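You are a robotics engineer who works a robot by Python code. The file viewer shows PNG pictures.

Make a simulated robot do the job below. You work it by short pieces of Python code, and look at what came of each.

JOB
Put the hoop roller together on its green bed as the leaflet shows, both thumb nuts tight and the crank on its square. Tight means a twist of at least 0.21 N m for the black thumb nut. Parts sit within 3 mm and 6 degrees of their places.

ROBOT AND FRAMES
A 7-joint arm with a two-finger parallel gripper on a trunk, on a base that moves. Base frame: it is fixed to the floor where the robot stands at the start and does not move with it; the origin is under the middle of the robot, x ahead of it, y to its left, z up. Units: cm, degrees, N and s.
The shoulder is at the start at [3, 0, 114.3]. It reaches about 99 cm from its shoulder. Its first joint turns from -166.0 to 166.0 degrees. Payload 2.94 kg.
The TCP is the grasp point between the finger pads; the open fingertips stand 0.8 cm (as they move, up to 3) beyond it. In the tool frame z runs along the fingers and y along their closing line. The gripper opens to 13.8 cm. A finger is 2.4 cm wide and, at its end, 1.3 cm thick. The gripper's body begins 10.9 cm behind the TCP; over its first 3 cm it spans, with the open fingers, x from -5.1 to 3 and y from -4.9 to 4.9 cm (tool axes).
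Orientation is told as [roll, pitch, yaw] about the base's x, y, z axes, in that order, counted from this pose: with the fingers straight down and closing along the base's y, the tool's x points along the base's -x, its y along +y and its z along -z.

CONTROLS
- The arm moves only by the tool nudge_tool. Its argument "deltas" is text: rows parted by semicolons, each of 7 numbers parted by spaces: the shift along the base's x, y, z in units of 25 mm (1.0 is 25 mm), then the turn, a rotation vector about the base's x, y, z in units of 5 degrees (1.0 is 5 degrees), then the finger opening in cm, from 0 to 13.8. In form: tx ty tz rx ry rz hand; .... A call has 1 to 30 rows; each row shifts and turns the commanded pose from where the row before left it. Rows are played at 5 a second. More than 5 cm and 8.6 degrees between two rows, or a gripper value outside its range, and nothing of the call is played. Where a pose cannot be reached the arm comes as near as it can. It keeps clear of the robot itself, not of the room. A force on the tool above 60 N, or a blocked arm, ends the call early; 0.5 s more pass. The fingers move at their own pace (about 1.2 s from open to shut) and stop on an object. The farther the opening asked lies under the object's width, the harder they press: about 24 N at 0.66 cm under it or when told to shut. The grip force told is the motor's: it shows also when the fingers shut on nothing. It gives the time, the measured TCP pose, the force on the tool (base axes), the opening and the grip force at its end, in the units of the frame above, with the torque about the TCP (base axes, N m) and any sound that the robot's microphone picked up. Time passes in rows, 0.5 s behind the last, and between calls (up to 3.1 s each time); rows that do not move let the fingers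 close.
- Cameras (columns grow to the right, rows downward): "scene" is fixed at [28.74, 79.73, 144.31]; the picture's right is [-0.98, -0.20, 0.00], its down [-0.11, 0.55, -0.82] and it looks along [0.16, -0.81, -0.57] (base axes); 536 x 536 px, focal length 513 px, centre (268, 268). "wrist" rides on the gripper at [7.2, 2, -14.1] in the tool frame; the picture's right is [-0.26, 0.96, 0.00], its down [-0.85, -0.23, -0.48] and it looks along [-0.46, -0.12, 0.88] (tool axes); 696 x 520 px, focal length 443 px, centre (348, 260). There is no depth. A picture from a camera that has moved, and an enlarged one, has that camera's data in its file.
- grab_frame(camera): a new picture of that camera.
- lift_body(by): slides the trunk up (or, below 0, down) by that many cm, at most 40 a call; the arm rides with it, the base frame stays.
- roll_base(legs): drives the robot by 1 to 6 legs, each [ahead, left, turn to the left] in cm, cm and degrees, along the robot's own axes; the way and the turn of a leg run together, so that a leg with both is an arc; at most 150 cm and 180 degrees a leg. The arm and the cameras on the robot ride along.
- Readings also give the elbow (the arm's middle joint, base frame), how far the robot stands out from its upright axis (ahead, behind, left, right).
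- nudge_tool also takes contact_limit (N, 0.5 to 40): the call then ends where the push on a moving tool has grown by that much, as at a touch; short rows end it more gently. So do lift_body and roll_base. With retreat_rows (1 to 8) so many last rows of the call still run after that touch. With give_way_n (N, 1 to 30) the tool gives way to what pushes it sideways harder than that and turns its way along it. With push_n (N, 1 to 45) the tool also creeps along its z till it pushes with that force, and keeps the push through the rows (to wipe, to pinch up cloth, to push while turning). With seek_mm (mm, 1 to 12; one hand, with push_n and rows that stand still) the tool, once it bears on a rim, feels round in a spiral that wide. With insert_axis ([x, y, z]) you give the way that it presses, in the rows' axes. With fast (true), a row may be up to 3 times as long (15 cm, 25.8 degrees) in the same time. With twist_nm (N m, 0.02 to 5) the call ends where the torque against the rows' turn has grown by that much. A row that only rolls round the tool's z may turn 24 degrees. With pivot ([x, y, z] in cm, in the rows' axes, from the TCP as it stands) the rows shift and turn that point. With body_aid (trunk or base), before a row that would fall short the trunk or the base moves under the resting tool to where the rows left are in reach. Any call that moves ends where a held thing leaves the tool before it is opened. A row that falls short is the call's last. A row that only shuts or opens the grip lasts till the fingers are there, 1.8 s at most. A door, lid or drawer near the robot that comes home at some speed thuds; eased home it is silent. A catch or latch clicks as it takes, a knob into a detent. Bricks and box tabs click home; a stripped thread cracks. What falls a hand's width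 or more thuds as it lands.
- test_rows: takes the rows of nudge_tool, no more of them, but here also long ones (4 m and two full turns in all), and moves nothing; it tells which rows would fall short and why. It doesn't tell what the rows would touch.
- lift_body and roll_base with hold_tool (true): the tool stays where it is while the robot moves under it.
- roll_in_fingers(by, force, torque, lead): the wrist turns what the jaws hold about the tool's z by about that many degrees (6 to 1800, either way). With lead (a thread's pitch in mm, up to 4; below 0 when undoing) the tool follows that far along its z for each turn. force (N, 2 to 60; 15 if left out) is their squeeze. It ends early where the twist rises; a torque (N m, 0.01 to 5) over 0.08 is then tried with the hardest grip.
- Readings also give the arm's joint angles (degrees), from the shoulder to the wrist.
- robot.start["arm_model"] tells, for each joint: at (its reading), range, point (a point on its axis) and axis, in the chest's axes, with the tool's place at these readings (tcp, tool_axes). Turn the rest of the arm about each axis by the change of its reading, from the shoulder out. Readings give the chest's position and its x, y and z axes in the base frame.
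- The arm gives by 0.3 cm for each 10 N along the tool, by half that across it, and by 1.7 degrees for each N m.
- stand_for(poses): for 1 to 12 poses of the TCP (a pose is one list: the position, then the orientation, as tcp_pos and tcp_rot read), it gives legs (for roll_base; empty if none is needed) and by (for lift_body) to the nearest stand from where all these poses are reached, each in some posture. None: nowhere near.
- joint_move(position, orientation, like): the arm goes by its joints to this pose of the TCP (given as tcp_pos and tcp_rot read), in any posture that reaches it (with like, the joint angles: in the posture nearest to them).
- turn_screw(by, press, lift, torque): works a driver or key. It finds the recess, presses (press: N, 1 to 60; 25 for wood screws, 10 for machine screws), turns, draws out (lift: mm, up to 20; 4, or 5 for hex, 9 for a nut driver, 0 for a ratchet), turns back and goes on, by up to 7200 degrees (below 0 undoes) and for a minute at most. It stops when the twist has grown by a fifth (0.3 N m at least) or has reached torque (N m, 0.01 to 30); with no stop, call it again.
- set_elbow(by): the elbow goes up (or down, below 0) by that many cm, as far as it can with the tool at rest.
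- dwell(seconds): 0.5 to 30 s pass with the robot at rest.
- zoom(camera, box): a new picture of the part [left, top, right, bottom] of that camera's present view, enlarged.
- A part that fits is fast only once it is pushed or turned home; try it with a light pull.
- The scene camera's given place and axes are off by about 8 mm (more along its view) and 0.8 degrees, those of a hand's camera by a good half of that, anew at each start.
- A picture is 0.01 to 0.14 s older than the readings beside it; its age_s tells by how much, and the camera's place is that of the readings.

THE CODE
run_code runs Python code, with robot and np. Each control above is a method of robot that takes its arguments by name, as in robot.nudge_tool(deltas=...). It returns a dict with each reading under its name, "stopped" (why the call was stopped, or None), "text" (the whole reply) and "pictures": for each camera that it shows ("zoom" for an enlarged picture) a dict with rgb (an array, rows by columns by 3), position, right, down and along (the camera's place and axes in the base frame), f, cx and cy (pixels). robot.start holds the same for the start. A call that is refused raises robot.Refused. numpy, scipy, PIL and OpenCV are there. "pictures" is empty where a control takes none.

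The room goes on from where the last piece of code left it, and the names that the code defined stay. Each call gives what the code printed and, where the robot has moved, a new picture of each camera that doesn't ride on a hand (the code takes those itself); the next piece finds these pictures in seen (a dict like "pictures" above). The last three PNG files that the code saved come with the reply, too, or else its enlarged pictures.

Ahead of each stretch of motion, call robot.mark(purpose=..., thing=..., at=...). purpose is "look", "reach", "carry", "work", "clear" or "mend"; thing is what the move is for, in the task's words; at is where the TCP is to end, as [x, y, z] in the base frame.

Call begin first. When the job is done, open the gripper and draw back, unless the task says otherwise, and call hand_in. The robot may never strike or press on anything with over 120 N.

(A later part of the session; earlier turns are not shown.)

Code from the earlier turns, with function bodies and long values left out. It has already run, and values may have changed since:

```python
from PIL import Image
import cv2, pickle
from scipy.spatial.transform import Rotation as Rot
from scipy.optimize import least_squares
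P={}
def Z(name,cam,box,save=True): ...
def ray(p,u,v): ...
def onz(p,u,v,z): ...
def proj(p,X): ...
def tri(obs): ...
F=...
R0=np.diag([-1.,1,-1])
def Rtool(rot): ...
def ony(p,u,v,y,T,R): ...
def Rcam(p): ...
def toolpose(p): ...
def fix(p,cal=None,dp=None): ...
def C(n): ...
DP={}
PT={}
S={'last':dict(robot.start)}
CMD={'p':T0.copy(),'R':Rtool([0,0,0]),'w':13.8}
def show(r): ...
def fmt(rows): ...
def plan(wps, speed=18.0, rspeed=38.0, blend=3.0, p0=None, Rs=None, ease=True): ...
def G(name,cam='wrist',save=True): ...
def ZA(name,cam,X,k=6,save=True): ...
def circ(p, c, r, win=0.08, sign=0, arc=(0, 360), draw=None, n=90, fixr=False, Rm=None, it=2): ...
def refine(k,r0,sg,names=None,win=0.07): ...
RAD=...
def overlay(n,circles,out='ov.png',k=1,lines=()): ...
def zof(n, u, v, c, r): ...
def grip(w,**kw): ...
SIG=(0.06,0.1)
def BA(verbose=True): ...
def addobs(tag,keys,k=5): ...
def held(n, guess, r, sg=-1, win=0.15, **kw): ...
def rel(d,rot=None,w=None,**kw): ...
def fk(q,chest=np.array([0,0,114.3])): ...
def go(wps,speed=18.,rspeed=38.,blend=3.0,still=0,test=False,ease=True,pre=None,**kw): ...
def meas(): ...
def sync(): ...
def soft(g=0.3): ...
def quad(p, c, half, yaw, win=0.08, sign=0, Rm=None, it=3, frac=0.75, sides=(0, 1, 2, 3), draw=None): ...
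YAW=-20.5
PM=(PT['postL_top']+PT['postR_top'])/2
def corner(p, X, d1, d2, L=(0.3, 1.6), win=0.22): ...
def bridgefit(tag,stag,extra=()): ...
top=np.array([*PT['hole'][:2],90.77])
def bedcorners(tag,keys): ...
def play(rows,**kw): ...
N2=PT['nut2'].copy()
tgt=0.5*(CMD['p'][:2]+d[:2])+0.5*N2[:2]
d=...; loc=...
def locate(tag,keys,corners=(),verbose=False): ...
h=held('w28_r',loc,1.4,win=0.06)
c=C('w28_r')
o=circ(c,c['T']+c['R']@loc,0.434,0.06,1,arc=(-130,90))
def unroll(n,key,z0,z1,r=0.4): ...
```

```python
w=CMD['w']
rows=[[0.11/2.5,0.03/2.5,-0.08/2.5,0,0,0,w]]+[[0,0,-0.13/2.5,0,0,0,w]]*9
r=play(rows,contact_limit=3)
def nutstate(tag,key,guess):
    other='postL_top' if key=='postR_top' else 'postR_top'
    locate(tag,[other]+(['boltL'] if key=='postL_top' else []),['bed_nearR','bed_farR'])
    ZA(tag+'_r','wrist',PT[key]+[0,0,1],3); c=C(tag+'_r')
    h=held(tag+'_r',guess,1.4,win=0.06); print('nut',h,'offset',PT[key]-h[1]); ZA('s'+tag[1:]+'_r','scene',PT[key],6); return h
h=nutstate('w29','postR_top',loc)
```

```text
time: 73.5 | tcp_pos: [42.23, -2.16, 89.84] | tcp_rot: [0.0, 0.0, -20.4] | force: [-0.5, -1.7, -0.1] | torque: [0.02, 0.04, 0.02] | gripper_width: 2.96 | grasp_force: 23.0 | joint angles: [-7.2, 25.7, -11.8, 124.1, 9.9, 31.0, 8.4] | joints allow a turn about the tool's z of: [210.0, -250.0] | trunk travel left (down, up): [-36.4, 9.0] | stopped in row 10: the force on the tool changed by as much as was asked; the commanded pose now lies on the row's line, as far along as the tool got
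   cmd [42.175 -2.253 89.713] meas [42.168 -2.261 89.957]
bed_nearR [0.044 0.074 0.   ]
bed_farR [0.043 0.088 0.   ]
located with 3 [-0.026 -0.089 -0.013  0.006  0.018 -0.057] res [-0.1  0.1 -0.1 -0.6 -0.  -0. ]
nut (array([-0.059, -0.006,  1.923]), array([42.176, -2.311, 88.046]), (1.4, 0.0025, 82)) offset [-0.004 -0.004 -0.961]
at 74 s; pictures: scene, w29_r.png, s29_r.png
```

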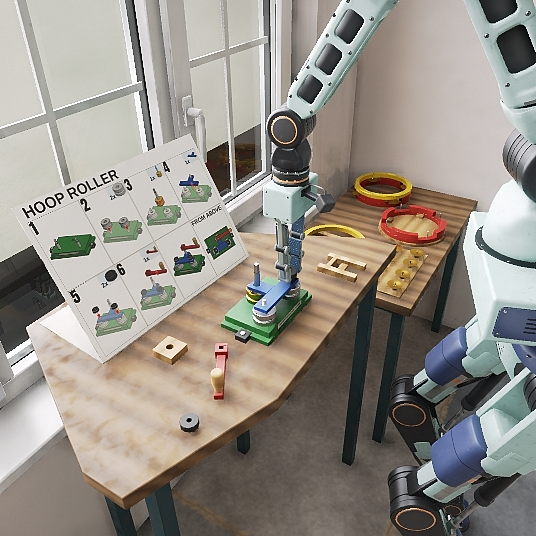

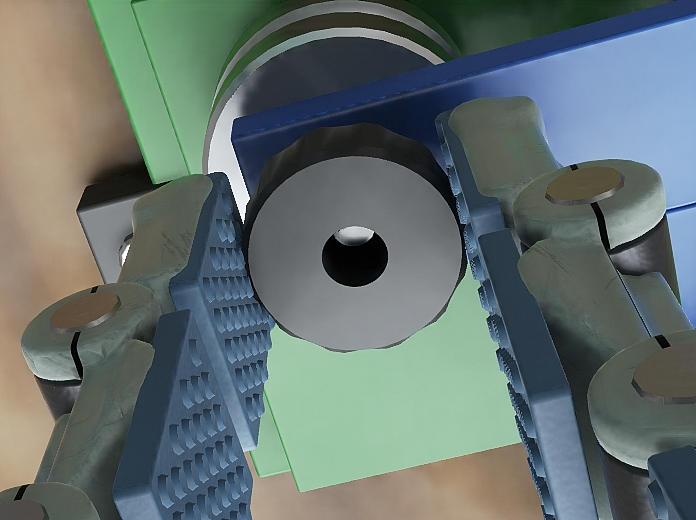

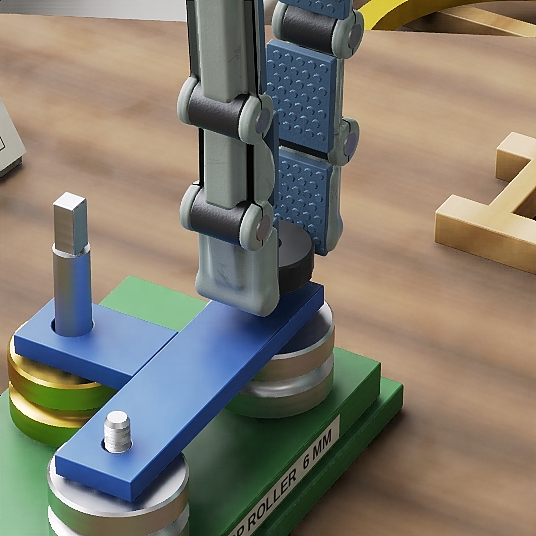

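```python
robot.mark(purpose='work',thing='first thumb nut',at=[*PT['postR_top'][:2],89.55])
r=robot.roll_in_fingers(by=1800,force=15,torque=0.32,lead=1.25); S['last']=r; print(r['text'])
G('w30_full'); ZA('w30_r','wrist',PT['postR_top']+[0,0,0.5],3); ZA('s30_r','scene',PT['postR_top'],6)
```

```text
time: 131.3
tcp_pos: [42.35, -2.31, 89.37]
tcp_rot: [0.2, -0.5, -45.5]
force: [-0.3, -0.1, 0.0]
mean force: [0.21, 0.05, 0.13]
torque: [-0.01, -0.03, -0.06]
gripper_width: 4.44
grasp_force: 0.1
joint angles: [-8.6, 26.5, -13.4, 124.4, 11.6, 29.9, 32.1]
elbow: [22.07, 2.44, 145.15]
trunk travel left (down, up): [-36.4, 9.0]
robot x, y, heading: [0.04, 0.23, -0.3]
stands out: [47.7, 28.3, 28.3, 28.3]
chest position: [-0.02, 0.07, 114.24]
chest axes: [[1.0, 0.0, 0.0], [0.0, 1.0, 0.0], [0.0, 0.0, 1.0]]
fingers rolled: 1453.0
strokes: 11
stopped: the twist at the wrist rose to the torque asked for
at 131 s; pictures: scene, w30_full.png, w30_r.png, s30_r.png
```

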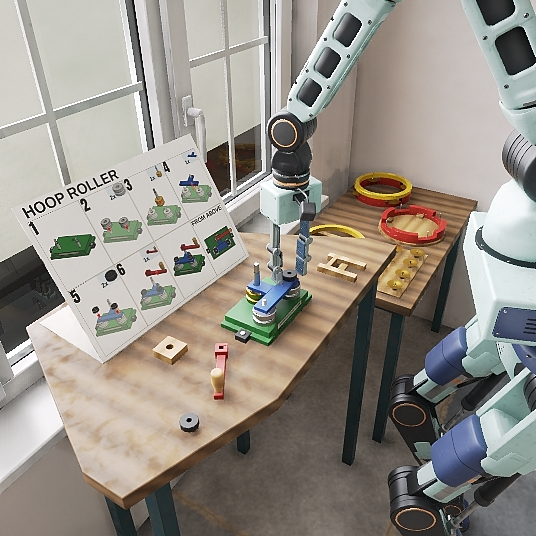

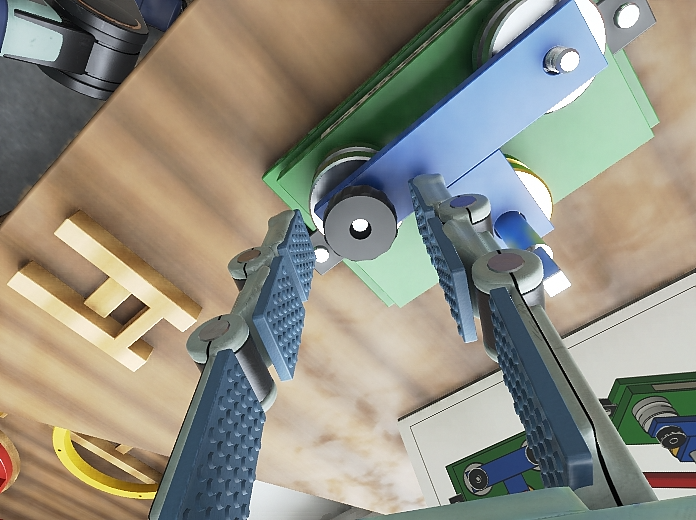

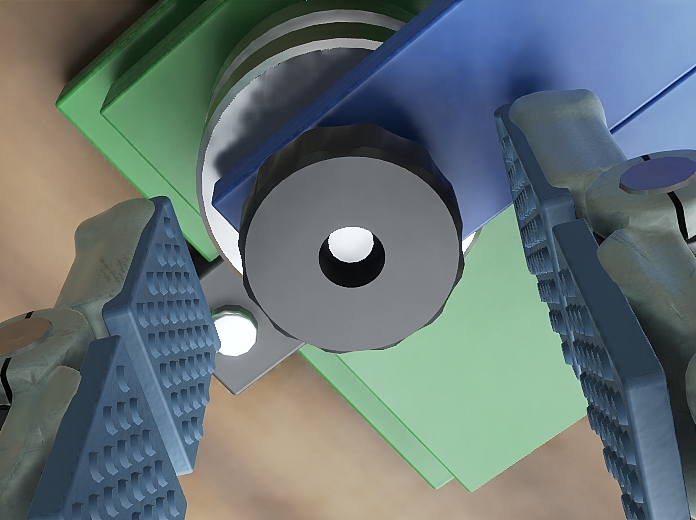

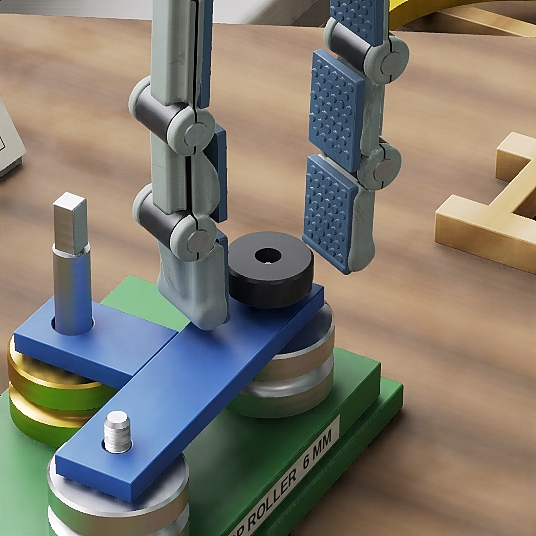

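```python
def nutz(n,key):
    c=C(n); o=circ(c,[*PT[key][:2],87.65],0.43,0.12,1,it=3,fixr=True); u,v=proj(c,o[0]); oo,d=ray(c,u,v)
    t=((PT[key]-oo)[:2]@d[:2])/(d[:2]@d[:2]); return oo+t*d,o
print(nutz('s30_r','postR_top'),PT['postR_top'])
for z in [86.0,86.1]: print(z,quad(C('s30_r'),[*PM[:2],z],[1.39,5.99],YAW,0.15,0,sides=(1,2),frac=0.4))
locate('w30',['postL_top','boltL','postR_top'],['bed_nearR','bed_farR','bed_farL'],True)
print(held('w30_r',[0,0,1.85],1.4,win=0.12))
ZA('w30_sq','wrist',top,6); print(quad(C('s30_r'),top,0.39,YAW,0.12,-1))
```

```text
(array([42.175, -2.314, 87.578]), (array([42.159, -2.213, 87.65 ]), 0.43, 0.0056, 90)) [42.172 -2.315 87.086]
86.0 (array([43.85 ,  1.976, 86.   ]), array([1.39, 5.99]), np.float64(-20.37), 0.003)
86.1 (array([43.821,  2.097, 86.1  ]), array([1.39, 5.99]), np.float64(-20.29), 0.003)
postL_top (array([45.452,  6.412, 87.085]), 0.302, 0.0022, 90) [0.061 0.108 0.   ] True
boltL (array([48.911,  9.835, 81.532]), 0.436, 0.0051, 90) [0.071 0.121 0.   ] True
postR_top (array([42.204, -2.267, 87.086]), 0.3, 0.0025, 74) [0.032 0.047 0.   ] True
bed_nearR [0.022 0.029 0.   ]
bed_farR [0.076 0.016 0.   ]
bed_farL [0.099 0.13  0.   ]
located with 6 [-0.005 -0.09  -0.115  0.001  0.046  0.002] res [-0.3 -0.1  0.1 -0.2  0.4  0.3 -0.  -0.8 -0.1 -0.4 -0.8  1. ]
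(array([ 0.067, -0.005,  1.941]), array([42.177, -2.326, 87.539]), (1.392, 0.0026, 80))
(array([48.128,  0.377, 90.77 ]), array([0.362, 0.397]), np.float64(-20.85), 0.0032)
at 131 s; pictures: w30_sq.png
```

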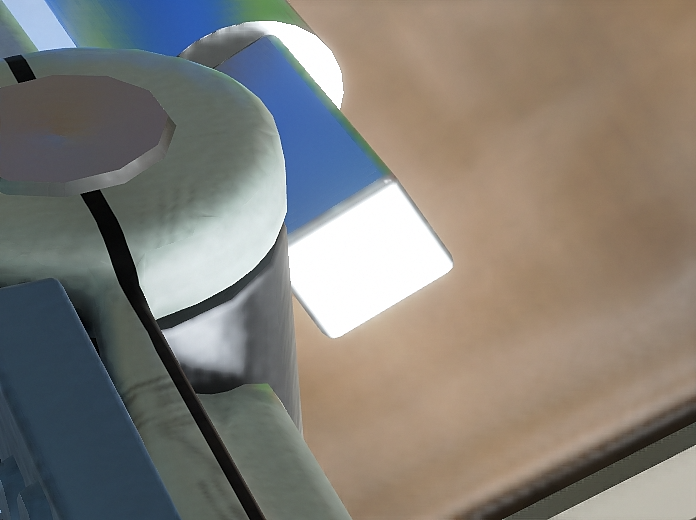

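```python
print('handle top',tri([(C('s_cr'),378,347),(C('w0_cr'),342,111)]))
sync(); CMD['w']=4.44; p0=CMD['p'].copy()
robot.mark(purpose='clear',thing='first thumb nut',at=list(p0+[0,0,4.5]))
r=go([(p0+[0,0,4.5],None,5.0)],speed=12); soft(0.5)
N1=PT['nut1'].copy(); gn=np.array([N1[0],N1[1],83.5])
robot.mark(purpose='reach',thing='second thumb nut',at=list(gn))
r=go([([44,6,94.8],-38,None),([gn[0],gn[1],92.5],YAW,None),(gn+[0,0,2.6],YAW,None)],speed=19,blend=3.5); soft(0.4)
G('w31_full'); ZA('w31_r','wrist',N1,3)
c=C('w31_r'); o=circ(c,N1,0.43,0.25,1,it=3); print(o,N1,c['R'].T@(o[0]-c['T']))
```

```text
handle top (array([49.389, 23.706, 85.544]), [0.011, 0.011])
time: 132.8 | tcp_pos: [42.31, -2.31, 93.96] | tcp_rot: [0.3, -0.5, -45.5] | force: [-0.1, -0.3, -0.7] | torque: [0.01, 0.06, 0.02] | gripper_width: 4.88 | grasp_force: 0.1 | joint angles: [-10.6, 20.5, -15.5, 123.4, 8.7, 36.6, 34.6] | joints allow a turn about the tool's z of: [190.0, -270.0] | trunk travel left (down, up): [-36.4, 9.0]
   rows 5 cmd [42.215 -2.367 93.934] err [0.095 0.057 0.026] fk err [ 0.08   0.183 -0.194] [-0.028 -0.165  0.073]
time: 136.0 | tcp_pos: [52.16, 31.06, 86.05] | tcp_rot: [0.1, -0.1, -20.5] | force: [0.5, 0.7, 0.6] | torque: [-0.04, -0.01, 0.01] | gripper_width: 4.88 | grasp_force: 0.1 | joint angles: [-35.0, 50.7, -4.2, 82.1, 4.4, 47.1, 49.8] | joints allow a turn about the tool's z of: [150.0, -260.0] | trunk travel left (down, up): [-36.4, 9.0]
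   rows 14 cmd [52.115 30.818 86.1  ] err [ 0.045  0.242 -0.05 ] fk err [ 0.052  0.224 -0.098] [ 0.115 -0.228  0.047]
(array([52.101, 30.868, 81.678]), 0.432, 0.0, 90) [52.115 30.818 81.678] [-0.027 -0.003  4.505]
at 136 s; pictures: scene, w31_full.png, w31_r.png
```

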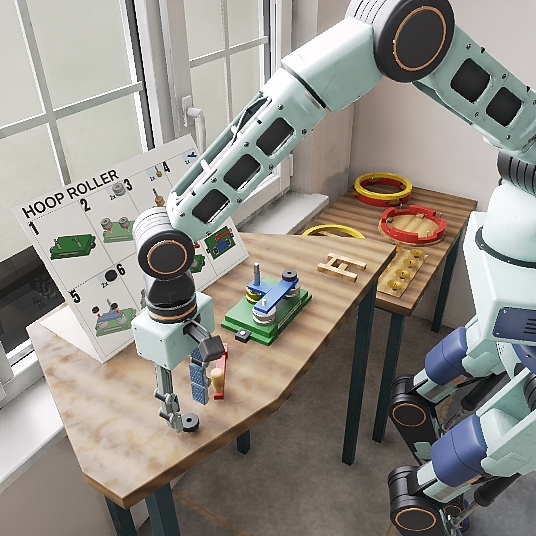

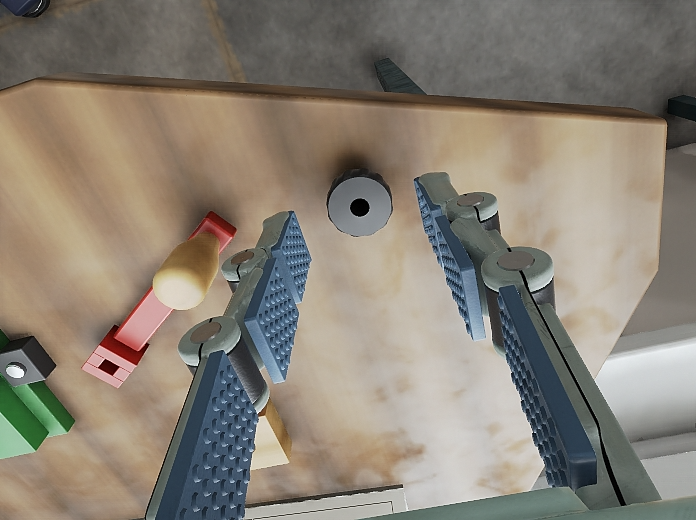

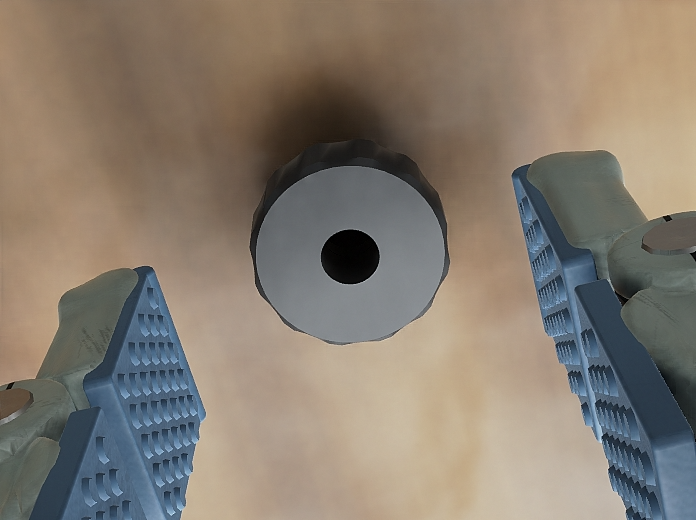

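```python
Z('w31_cr','wrist',[35,205,285,392],False); ZA('w31_hub','wrist',PT['crank_sq'],6,False)
F['nut1'].append(('w31_r',*proj(c,o[0]))); addobs('w31',['boltL'])
r=go([([CMD['p'][0],CMD['p'][1],83.5],YAW,4.2)],speed=6); soft()
ZA('w32_r','wrist',N1,3,False); c=C('w32_r'); o=circ(c,N1,0.43,0.2,1,it=3); loc=c['R'].T@(o[0]-c['T']); print(o,loc,held('w32_r',loc,1.4,win=0.06))
if abs(o[1]-0.43)<0.02 and abs(loc[0])<0.12 and abs(loc[1])<0.25:
    r=grip(2.1)
    ZA('w33_r','wrist',N1,3,False); loc=held('w33_r',loc*[1,0,1],1.4,win=0.07)[0]; print(loc)
    pl=PT['postL_top']; d=-CMD['R']@loc
    robot.mark(purpose='carry',thing='second thumb nut',at=[pl[0]+d[0],pl[1]+d[1],89.95])
    p0=CMD['p'].copy()
    r=go([(p0+[0,0,8.3],YAW,None),([pl[0]+d[0],pl[1]+d[1],92.6],YAW,None),([pl[0]+d[0],pl[1]+d[1],91.0],YAW,None)],speed=15,blend=3); soft()
    G('w34_full'); 
    locate('w34',['boltL'],['bed_nearR','bed_farR'],True)
    ZA('w34_r','wrist',pl+[0,0,1],3); h=held('w34_r',loc,1.4,win=0.06); print(h,'offset',pl-h[1],'T',C('w34_r')['T'],'CMD',CMD['p'])
    ZA('s34_r','scene',pl,6,False); overlay('s34_r',[(h[1],1.4),(h[1]-[0,0,1.1],1.5),(pl,0.3)],k=2)
```

```text
boltL (array([48.805,  9.781, 81.532]), 0.43, 0.0081, 87) [-0.036  0.067  0.   ] False
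time: 137.2 | tcp_pos: [52.01, 30.98, 83.4] | tcp_rot: [0.1, -0.1, -20.5] | force: [0.0, 0.4, 0.1] | torque: [0.0, 0.01, 0.01] | gripper_width: 4.28 | grasp_force: 0.0 | joint angles: [-34.8, 53.5, -4.0, 81.8, 4.6, 44.7, 49.7] | joints allow a turn about the tool's z of: [150.0, -260.0] | trunk travel left (down, up): [-36.4, 9.0]
   rows 5 cmd [52.119 30.862 83.5  ] err [-0.109  0.118 -0.1  ] fk err [ 0.03   0.114 -0.194] [ 0.101 -0.118 -0.052]
(array([52.079, 30.801, 81.678]), 0.432, 0.0, 90) [0.047 0.001 1.766] (array([ 0.019, -0.005,  1.833]), array([52.103, 30.786, 81.611]), (1.394, 0.0025, 82))
time: 138.4 | tcp_pos: [52.0, 30.99, 83.39] | tcp_rot: [0.1, -0.1, -20.5] | force: [-0.7, -0.1, -0.3] | mean force: [-0.06, 0.13, 0.12] | torque: [-0.01, 0.07, 0.02] | gripper_width: 2.93 | grasp_force: 23.8 | joint angles: [-34.8, 53.5, -4.0, 81.8, 4.6, 44.6, 49.6] | joints allow a turn about the tool's z of: [150.0, -260.0] | trunk travel left (down, up): [-36.4, 9.0]
[ 0.009 -0.01   1.788]
time: 141.9 | tcp_pos: [45.47, 6.25, 90.74] | tcp_rot: [-0.2, 0.0, -20.4] | force: [0.8, -0.3, -0.5] | torque: [-0.03, 0.0, 0.01] | gripper_width: 2.93 | grasp_force: 23.3 | joint angles: [-13.7, 28.0, -6.0, 116.6, 4.4, 35.7, 25.2] | joints allow a turn about the tool's z of: [200.0, -250.0] | trunk travel left (down, up): [-36.4, 9.0]
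   rows 15 cmd [45.401  6.309 91.   ] err [ 0.069 -0.059 -0.26 ] fk err [ 0.056  0.023 -0.233] [-0.258  0.058  0.111]
boltL (array([48.82 ,  9.734, 81.532]), 0.438, 0.0057, 90) [-0.021  0.019  0.   ] True
bed_nearR [-0.055 -0.157  0.   ]
bed_farR [-0.031 -0.124  0.   ]
located with 3 [ 0.077 -0.019 -0.168  0.02  -0.052 -0.042] res [-0.3  0.3  0.6 -2.   0.7  0.3]
(array([ 0.01 , -0.01 ,  1.788]), array([45.437,  6.109, 89.069]), (1.4, 0.0025, 85)) offset [-0.047  0.195 -1.984] T [45.448  6.124 90.857] CMD [45.407  6.272 90.973]
at 142 s; pictures: scene, w34_full.png, w34_r.png, ov.png
```

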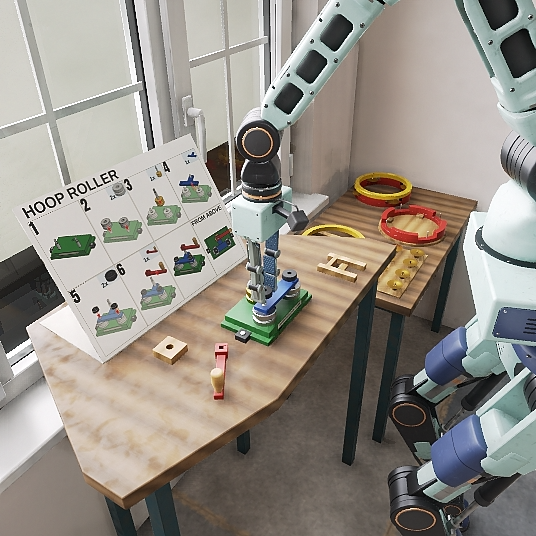

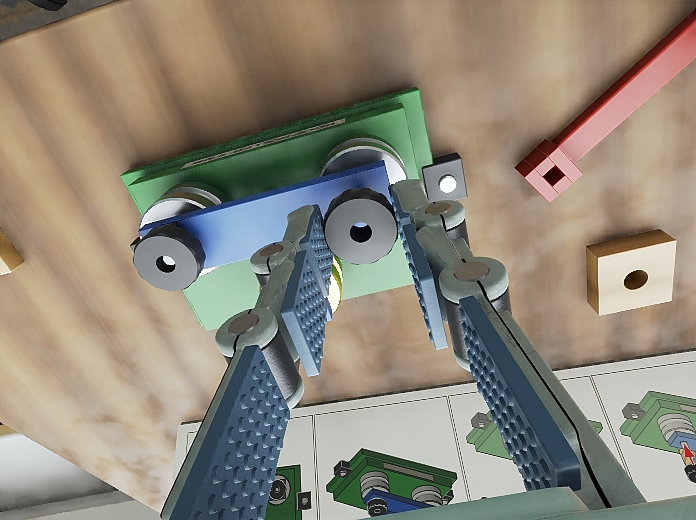

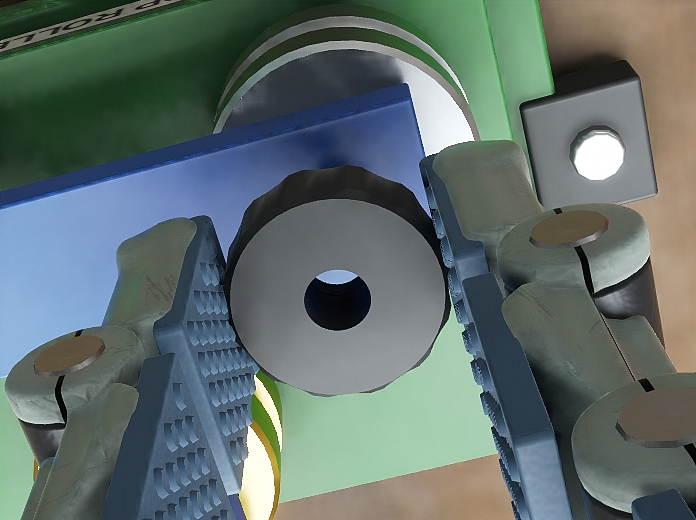

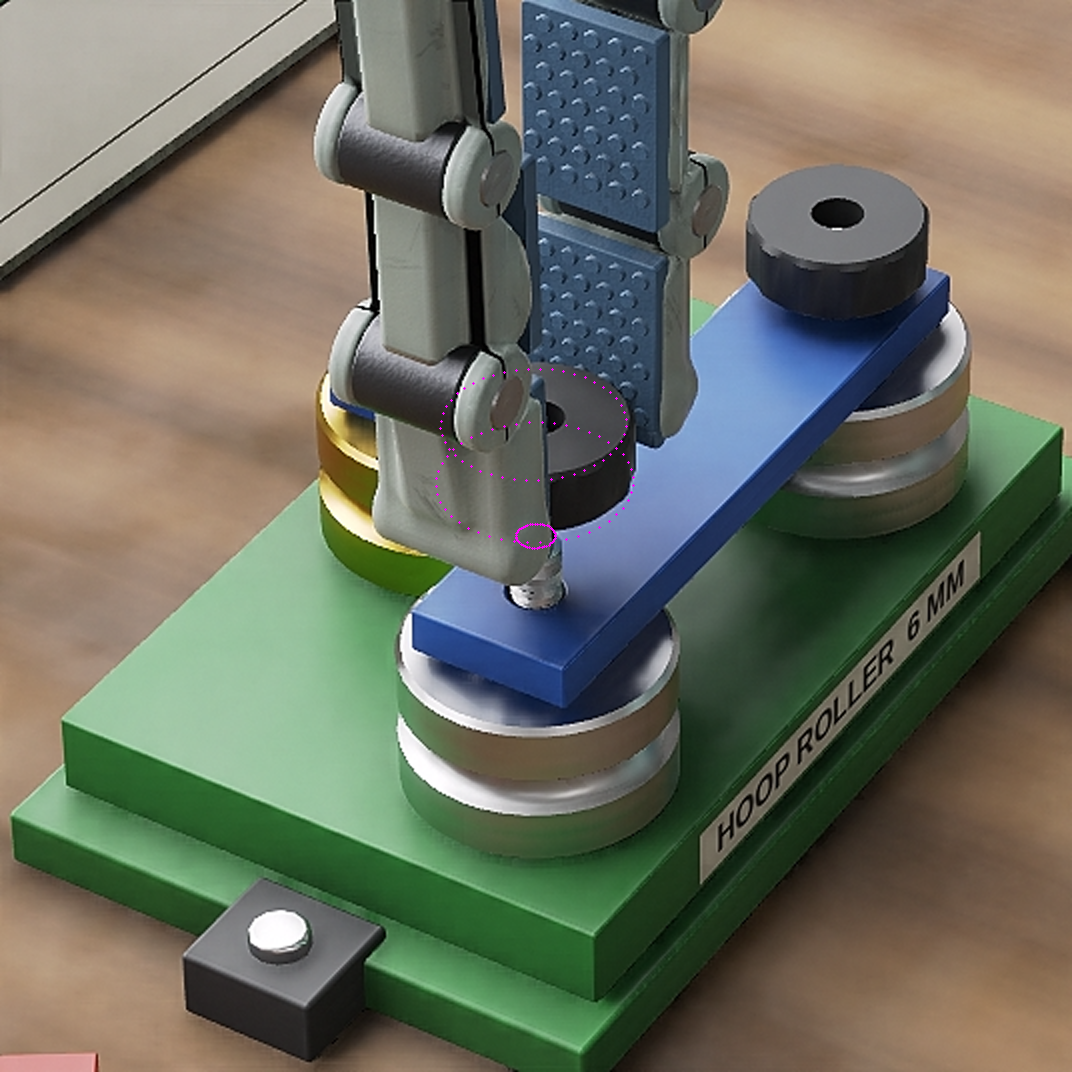

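```python
w=CMD['w']
rows=[[-0.035/2.5,0.15/2.5,-0.08/2.5,0,0,0,w]]+[[0,0,-0.13/2.5,0,0,0,w]]*9
r=play(rows,contact_limit=3)
PT['nutR_top']=np.array([*PT['postR_top'][:2],87.57]); RAD['nutR_top']=(1.4,0)
def nutstate(tag,key,guess):
    locate(tag,['boltL'],['bed_nearR','bed_farR'])
    ZA(tag+'_r','wrist',PT[key]+[0,0,1],3); c=C(tag+'_r')
    h=held(tag+'_r',guess,1.4,win=0.06); print('nut',h,'offset',PT[key]-h[1]); ZA('s'+tag[1:]+'_r','scene',PT[key],6); return h
h=nutstate('w35','postL_top',loc)
```

```text
time: 144.5 | tcp_pos: [45.44, 6.56, 89.76] | tcp_rot: [-0.2, 0.0, -20.4] | force: [0.8, 0.0, 0.0] | torque: [-0.01, 0.0, 0.03] | gripper_width: 2.93 | grasp_force: 23.2 | joint angles: [-13.8, 29.4, -5.9, 116.7, 4.6, 34.2, 25.3] | joints allow a turn about the tool's z of: [200.0, -250.0] | trunk travel left (down, up): [-36.4, 9.0] | stopped in row 10: the force on the tool changed by as much as was asked; the commanded pose now lies on the row's line, as far along as the tool got
   cmd [45.372  6.422 89.723] meas [45.422  6.369 89.861]
bed_nearR [ 0.072 -0.102  0.   ]
bed_farR [ 0.038 -0.071  0.   ]
located with 3 [-0.051  0.08   0.     0.01   0.002 -0.019] res [ 0.  -0.  -0.1 -0.9  0.2  0.6]
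nut (array([-0.018, -0.011,  1.822]), array([45.43 ,  6.294, 87.966]), (1.397, 0.0025, 83)) offset [-0.039  0.009 -0.881]
at 145 s; pictures: scene, w35_r.png, s35_r.png
```

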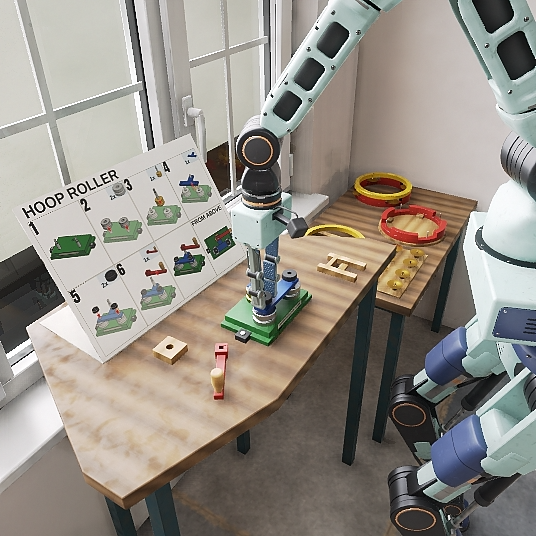

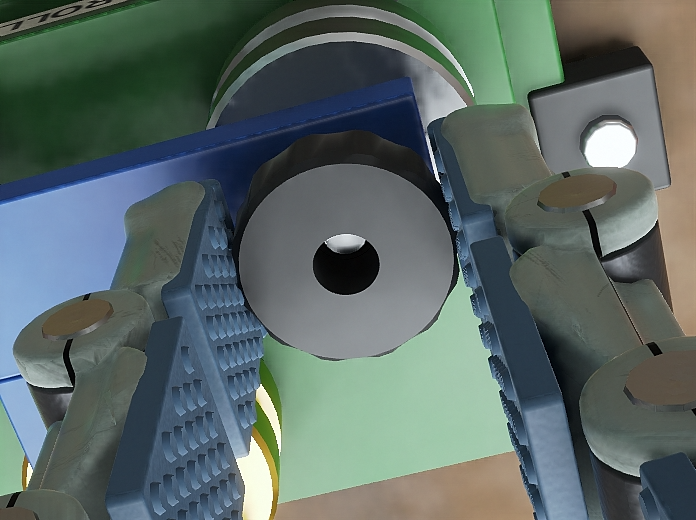

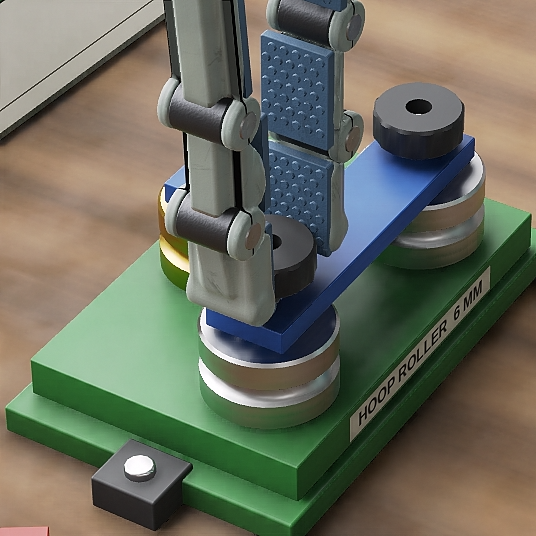

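```python
robot.mark(purpose='work',thing='second thumb nut',at=[*PT['postL_top'][:2],89.35])
r=robot.roll_in_fingers(by=1800,force=15,torque=0.32,lead=1.25); S['last']=r; print(r['text'])
G('w36_full'); ZA('w36_r','wrist',PT['postL_top']+[0,0,0.5],3); ZA('s36_r','scene',PT['postL_top']+[0,-2,0],6)
print(nutz('s36_r','postL_top'),PT['postL_top']); print(nutz('s36_r','postR_top'))
```

```text
time: 203.1
tcp_pos: [45.46, 6.3, 89.22]
tcp_rot: [-0.3, 0.1, -40.6]
force: [-0.9, 0.4, 0.0]
mean force: [0.0, -0.11, 0.22]
torque: [0.02, 0.01, 0.0]
gripper_width: 4.44
grasp_force: 0.0
joint angles: [-18.7, 30.8, -11.9, 116.5, 10.8, 34.0, 40.0]
elbow: [23.59, 6.09, 143.5]
trunk travel left (down, up): [-36.4, 9.0]
robot x, y, heading: [0.04, 0.23, -0.3]
stands out: [51.0, 28.3, 28.3, 28.3]
chest position: [-0.02, 0.07, 114.26]
chest axes: [[1.0, 0.0, 0.0], [0.0, 1.0, 0.0], [0.0, 0.0, 1.0]]
fingers rolled: 1455.0
strokes: 11
stopped: the twist at the wrist rose to the torque asked for
(array([45.395,  6.305, 87.575]), (array([45.374,  6.4  , 87.65 ]), 0.43, 0.0059, 90)) [45.391  6.304 87.085]
(array([42.173, -2.314, 87.575]), (array([42.156, -2.208, 87.65 ]), 0.43, 0.0053, 90))
at 203 s; pictures: scene, w36_full.png, w36_r.png, s36_r.png
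```

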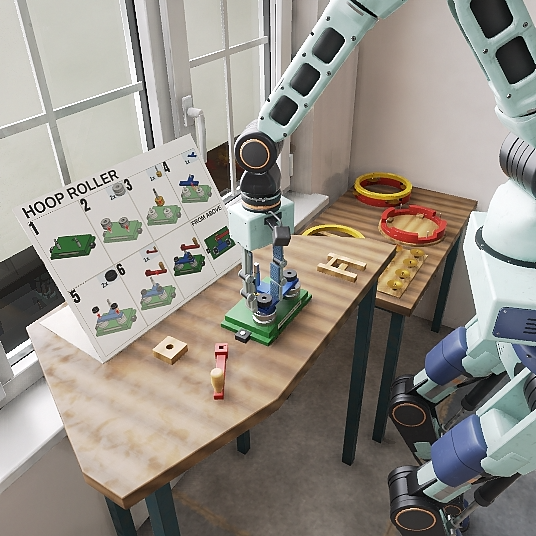

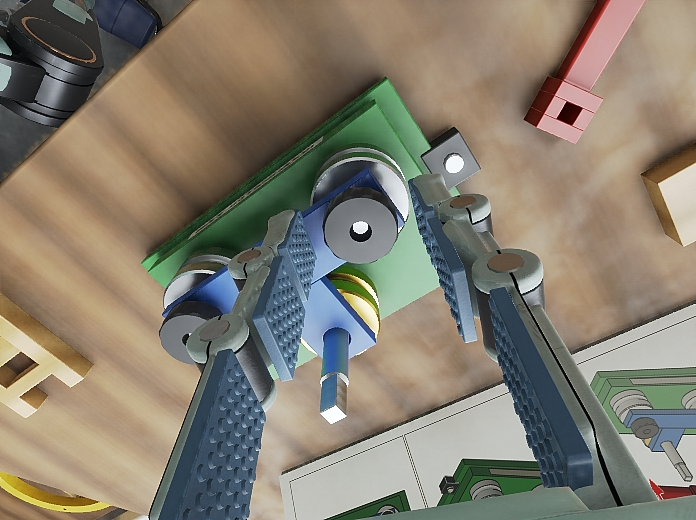

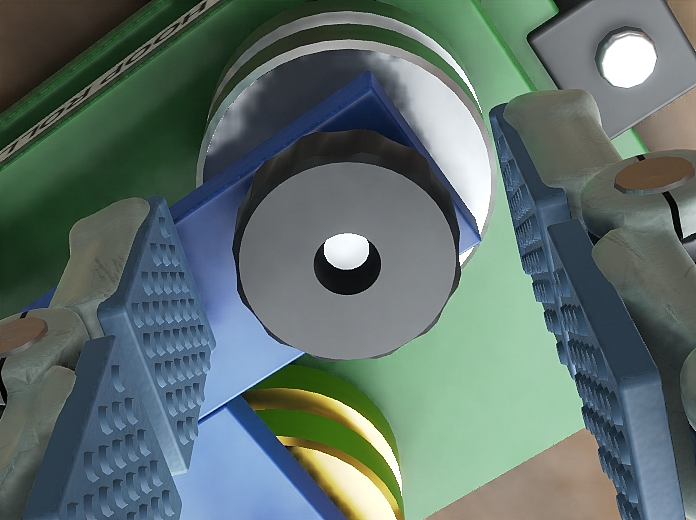

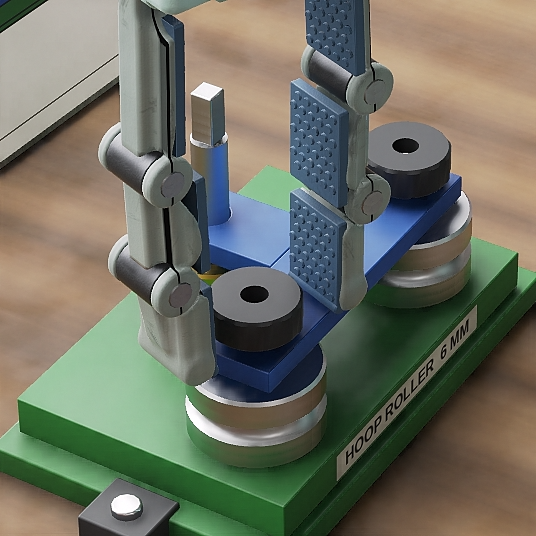

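```python
locate('w36',['postL_top','boltL'],['bed_nearR'],True)
top=np.array([*PT['hole'][:2],90.77])
ZA('w36_sq','wrist',top-[0,0,0.7],6,False); im=P['w36_sq']['rgb'].copy()
for z in [90.7,90.77,90.85]:
    print(z,quad(C('w36_sq'),[*top[:2],z],0.38,YAW,0.12,-1,draw=im),quad(C('s36_r'),[*top[:2],z],0.38,YAW,0.12,-1))
Image.fromarray(im).save('w36_sq.png')
print('shoulder',zof('s36_r',209,150,top,0.52))
ZA('w36_hub','wrist',PT['crank_sq'],5,False); im=P['w36_hub']['rgb'].copy()
print(PT['crank_sq'])
for n in ['w36_hub','w31_hub','w11_hub','s_cr']:
    print(n,quad(C(n),PT['crank_sq'],1.09,13,0.12,0,draw=im if n=='w36_hub' else None),quad(C(n),PT['crank_sq'],0.44,13,0.1,1,draw=im if n=='w36_hub' else None))
Image.fromarray(im).save('w36_hub.png'); Image.fromarray(P['w31_cr']['rgb']).save('w31_cr.png')
```

```text
postL_top (array([45.426,  6.238, 87.085]), 0.299, 0.0026, 75) [ 0.035 -0.066  0.   ] True
boltL (array([48.876,  9.669, 81.532]), 0.44, 0.0056, 90) [ 0.036 -0.045  0.   ] True
bed_nearR [-0.024 -0.101  0.   ]
located with 3 [-0.013  0.036 -0.081  0.002 -0.044  0.026] res [-0.2 -0.3  0.1  0.1  0.6  0.3]
90.7 (array([48.139,  0.308, 90.7  ]), array([0.364, 0.39 ]), np.float64(-20.98), 0.0004) (array([48.148,  0.281, 90.7  ]), array([0.363, 0.397]), np.float64(-20.78), 0.0041)
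90.77 (array([48.1  ,  0.375, 90.77 ]), array([0.362, 0.388]), np.float64(-20.96), 0.0003) (array([48.124,  0.383, 90.77 ]), array([0.363, 0.397]), np.float64(-20.78), 0.0048)
90.85 (array([48.055,  0.45 , 90.85 ]), array([0.36 , 0.385]), np.float64(-20.95), 0.0002) (array([48.096,  0.499, 90.85 ]), array([0.362, 0.396]), np.float64(-20.76), 0.0042)
shoulder 88.87076256672617
[51.555 14.549 81.893]
w36_hub (array([51.571, 14.541, 81.893]), array([1.075, 1.077]), np.float64(12.75), 0.0011) (array([51.575, 14.539, 81.893]), array([0.45 , 0.449]), np.float64(12.69), 0.0007)
w31_hub (array([51.539, 14.658, 81.893]), array([1.077, 1.071]), np.float64(12.71), 0.0009) (array([51.543, 14.656, 81.893]), array([0.445, 0.45 ]), np.float64(12.73), 0.0006)
w11_hub (array([51.565, 14.546, 81.893]), array([1.076, 1.079]), np.float64(12.85), 0.0009) (array([51.567, 14.546, 81.893]), array([0.451, 0.446]), np.float64(12.47), 0.0017)
s_cr (array([51.568, 14.598, 81.893]), array([1.085, 1.083]), np.float64(12.95), 0.0122) (array([51.57 , 14.606, 81.893]), array([0.436, 0.423]), np.float64(11.75), 0.0121)
at 203 s; pictures: w36_sq.png, w36_hub.png, w31_cr.png
```

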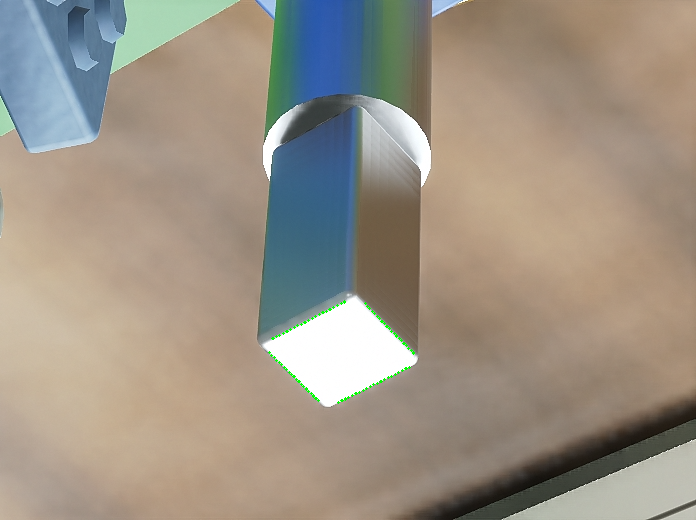

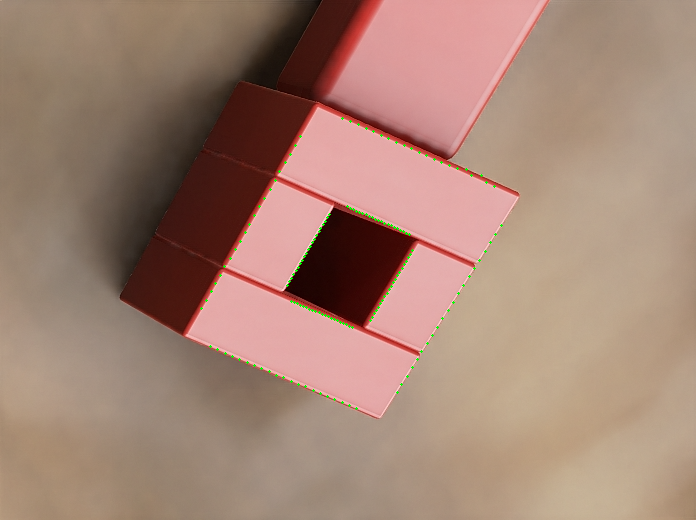

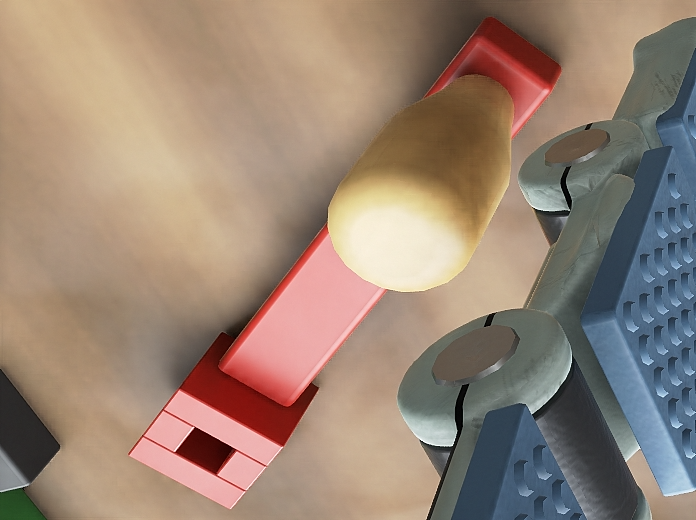

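```python
HB=np.array([51.565,14.56,81.893]); CY=12.72
cd=np.array([np.cos(np.radians(CY+90)),np.sin(np.radians(CY+90)),0]); cn=np.array([cd[1],-cd[0],0])
def onplane(n,u,v,off):
    o,d=ray(C(n),u,v); t=((HB+off*cn-o)@cn)/(d@cn); X=o+t*d; return np.array([(X-HB)@cd,X[2]])
for uv in [(412,136),(563,0),(373,101),(474,0)]: print('w11',onplane('w11_hub',*uv,-0.8))
for uv in [(178,357),(580,76),(161,343),(553,70)]: print('w1',onplane('w1_cr',*uv,-0.8))
for uv in [(218,320),(417,142),(157,252),(345,82)]: print('hub',onplane('w11_hub',*uv,-1.1))
sync(); CMD['w']=4.44; p0=CMD['p'].copy(); PY=CY-90
go([(p0+[0,0,4.5],None,None),([*HB[:2],91],PY,None),([*HB[:2],83.3],PY,None),([*HB[:2],92],PY,None)],test=True)
rows,_,_,_=plan([([*HB[:2],83.3],PY,None),([*HB[:2],93],PY,None),([*top[:2],96],69,None),([*top[:2],92],69,None)],speed=40,rspeed=60); print(robot.test_rows(deltas=fmt(rows))['text'])
```

```text
w11 [ 1.136 81.225]
w11 [ 2.734 81.209]
w11 [ 1.166 80.245]
w11 [ 2.349 80.109]
w1 [ 1.2   81.236]
w1 [10.408 81.112]
w1 [ 1.241 80.16 ]
w1 [10.431 80.157]
hub [-1.097 81.894]
hub [ 1.08  81.884]
hub [-1.088 80.122]
hub [ 1.104 80.148]
14 every row is in reach
every row is in reach
at 203 s; pictures: scene
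```

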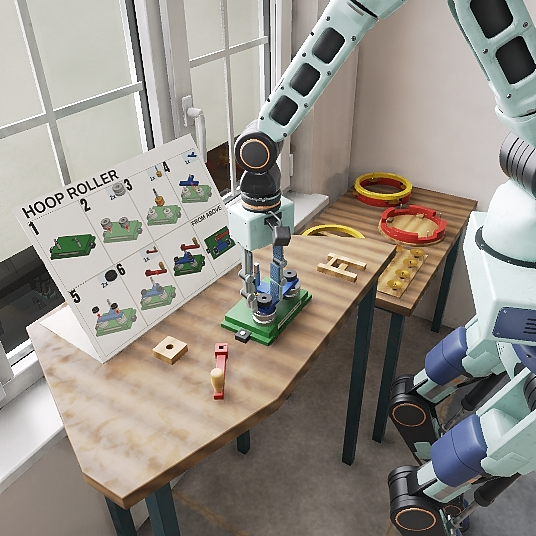

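```python
robot.mark(purpose='clear',thing='second thumb nut',at=list(p0+[0,0,3.2]))
r=go([(p0+[0,0,3.2],None,4.44)],speed=12); soft(0.5)
gc=np.array([*HB[:2],83.4])
robot.mark(purpose='reach',thing='crank',at=list(gc))
r=go([([*HB[:2],90.5],PY,None),(gc+[0,0,2.8],PY,None)],speed=16,blend=3); soft(0.4)
G('w37_full'); ZA('w37_r','wrist',HB,3)
c=C('w37_r'); q=quad(c,HB,0.445,CY,0.25,1); q2=quad(c,q[0],1.077,CY,0.08,0); print(q,q2,c['R'].T@(q[0]-c['T']),Rot.from_matrix(c['R']@R0).as_euler('xyz',degrees=True))
```

```text
time: 204.3 | tcp_pos: [45.51, 6.37, 92.26] | tcp_rot: [-0.2, 0.0, -40.4] | force: [-0.4, 0.0, 0.1] | torque: [-0.01, -0.01, 0.04] | gripper_width: 4.44 | grasp_force: 0.1 | joint angles: [-19.6, 26.9, -13.0, 116.0, 9.4, 38.3, 41.0] | joints allow a turn about the tool's z of: [180.0, -270.0] | trunk travel left (down, up): [-36.4, 9.0]
   rows 4 cmd [45.452  6.307 92.436] err [ 0.058  0.063 -0.176] fk err [ 0.076  0.158 -0.247] [ 0.025 -0.05   0.117]
time: 206.5 | tcp_pos: [51.44, 14.63, 86.16] | tcp_rot: [0.0, -0.1, -77.4] | force: [0.7, -0.1, 0.3] | torque: [-0.01, -0.02, 0.03] | gripper_width: 4.44 | grasp_force: 0.2 | joint angles: [-30.7, 43.4, -18.4, 100.2, 19.8, 39.6, 79.1] | joints allow a turn about the tool's z of: [120.0, -310.0] | trunk travel left (down, up): [-36.4, 9.0]
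   rows 9 cmd [51.565 14.56  86.2  ] err [-0.125  0.07  -0.04 ] fk err [ 0.042  0.149 -0.122] [-0.054 -0.015 -0.219]
(array([51.598, 14.582, 81.893]), array([0.443, 0.44 ]), np.float64(12.85), 0.0021) (array([51.599, 14.579, 81.893]), array([1.078, 1.078]), np.float64(12.78), 0.0024) [0.056 0.034 4.363] [ -0.008  -0.465 -77.373]
at 207 s; pictures: scene, w37_full.png, w37_r.png
```

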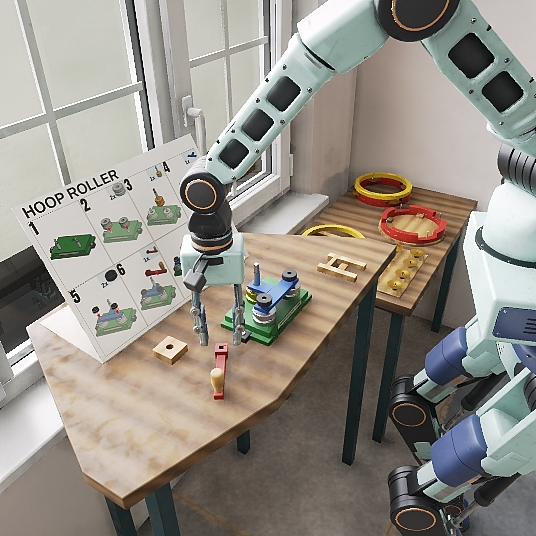

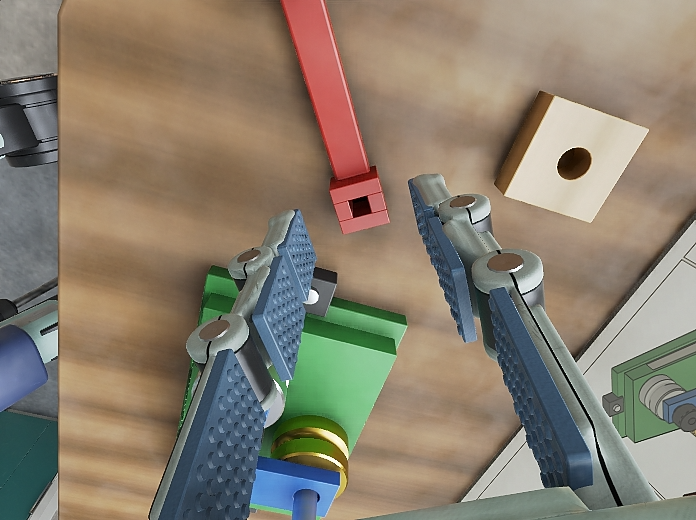

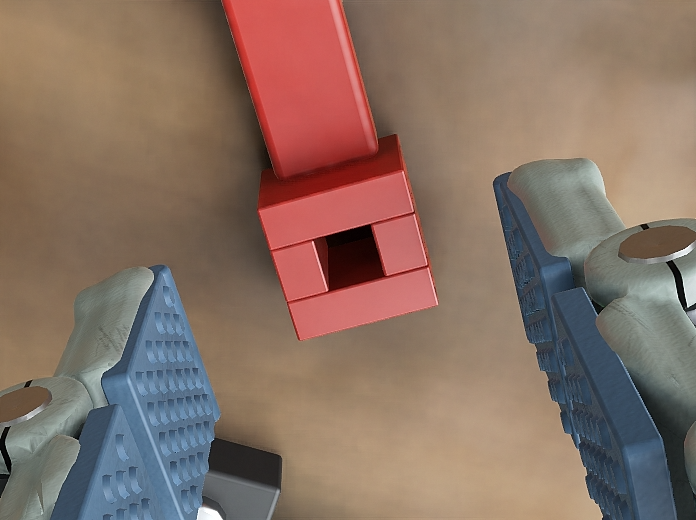

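```python
r=go([(gc+[0.03,0.03,0],PY,3.6)],speed=6); soft()
ZA('w38_r','wrist',HB,3,False); c=C('w38_r'); q=quad(c,HB,0.443,CY,0.25,1); loc=c['R'].T@(q[0]-c['T']); print(q,loc)
if abs(q[1][0]-0.443)<0.03 and np.hypot(*loc[:2])<0.3:
    r=grip(0.5)
    ZA('w39_r','wrist',HB,3,False); G('w39_full',save=False); c=C('w39_r'); q=quad(c,q[0],0.443,CY,0.15,1); q2=quad(c,q[0],1.077,CY,0.08,0); loc=c['R'].T@(q2[0]-c['T']); print(q,q2,loc)
    TY=69.1; d=-Rtool([0,0,TY])@loc; top=np.array([48.11,0.378,90.77])
    robot.mark(purpose='carry',thing='crank',at=[top[0]+d[0],top[1]+d[1],92.25])
    p0=CMD['p'].copy()
    r=go([(p0+[0,0,4],PY,None),(p0+[-0.5,-2,11.5],PY+40,None),([top[0]+d[0],top[1]+d[1],96.0],TY,None),([top[0]+d[0],top[1]+d[1],94.8],TY,None)],speed=12,rspeed=40,blend=3); soft()
    G('w40_full'); ZA('w40_r','wrist',top+[0,0,2.4],3); ZA('s40_r','scene',top+[-1,-2,0],6)
```

```text
time: 208.0 | tcp_pos: [51.7, 14.56, 83.41] | tcp_rot: [-0.1, -0.1, -77.4] | force: [0.1, -0.7, -0.7] | torque: [0.0, 0.0, -0.02] | gripper_width: 3.66 | grasp_force: 0.1 | joint angles: [-29.7, 46.7, -17.2, 99.6, 20.8, 36.9, 78.2] | joints allow a turn about the tool's z of: [120.0, -310.0] | trunk travel left (down, up): [-36.4, 9.0]
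   rows 5 cmd [51.595 14.59  83.4  ] err [ 0.105 -0.03   0.01 ] fk err [ 0.144  0.048 -0.106] [-0.128  0.019 -0.122]
(array([51.559, 14.575, 81.893]), array([0.447, 0.447]), np.float64(12.46), 0.001) [ 0.067 -0.073  1.629]
time: 208.5 | tcp_pos: [51.69, 14.56, 83.42] | tcp_rot: [-0.1, -0.1, -77.4] | force: [-0.9, -0.3, 0.3] | mean force: [0.13, 0.07, -0.07] | torque: [0.01, 0.0, -0.02] | gripper_width: 2.2 | grasp_force: 23.3 | joint angles: [-29.7, 46.7, -17.2, 99.7, 20.9, 36.9, 78.2] | joints allow a turn about the tool's z of: [120.0, -310.0] | trunk travel left (down, up): [-36.4, 9.0]
(array([51.633, 14.589, 81.893]), array([0.449, 0.45 ]), np.float64(12.46), 0.0017) (array([51.626, 14.604, 81.893]), array([1.08 , 1.087]), np.float64(12.6), 0.0026) [0.076 0.005 1.637]
time: 213.5 | tcp_pos: [48.13, 0.55, 94.79] | tcp_rot: [0.2, 0.1, 69.3] | force: [0.2, 0.2, -1.1] | torque: [0.03, -0.02, -0.02] | gripper_width: 2.2 | grasp_force: 23.8 | joint angles: [8.3, 26.4, 11.2, 111.1, -7.4, 43.3, -62.0] | joints allow a turn about the tool's z of: [290.0, -150.0] | trunk travel left (down, up): [-36.4, 9.0]
   rows 23 cmd [48.142  0.447 94.8  ] err [-0.012  0.103 -0.01 ] fk err [-0.027  0.226 -0.194] [-0.117  0.127  0.062]
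at 214 s; pictures: scene, w40_full.png, w40_r.png, s40_r.png
```

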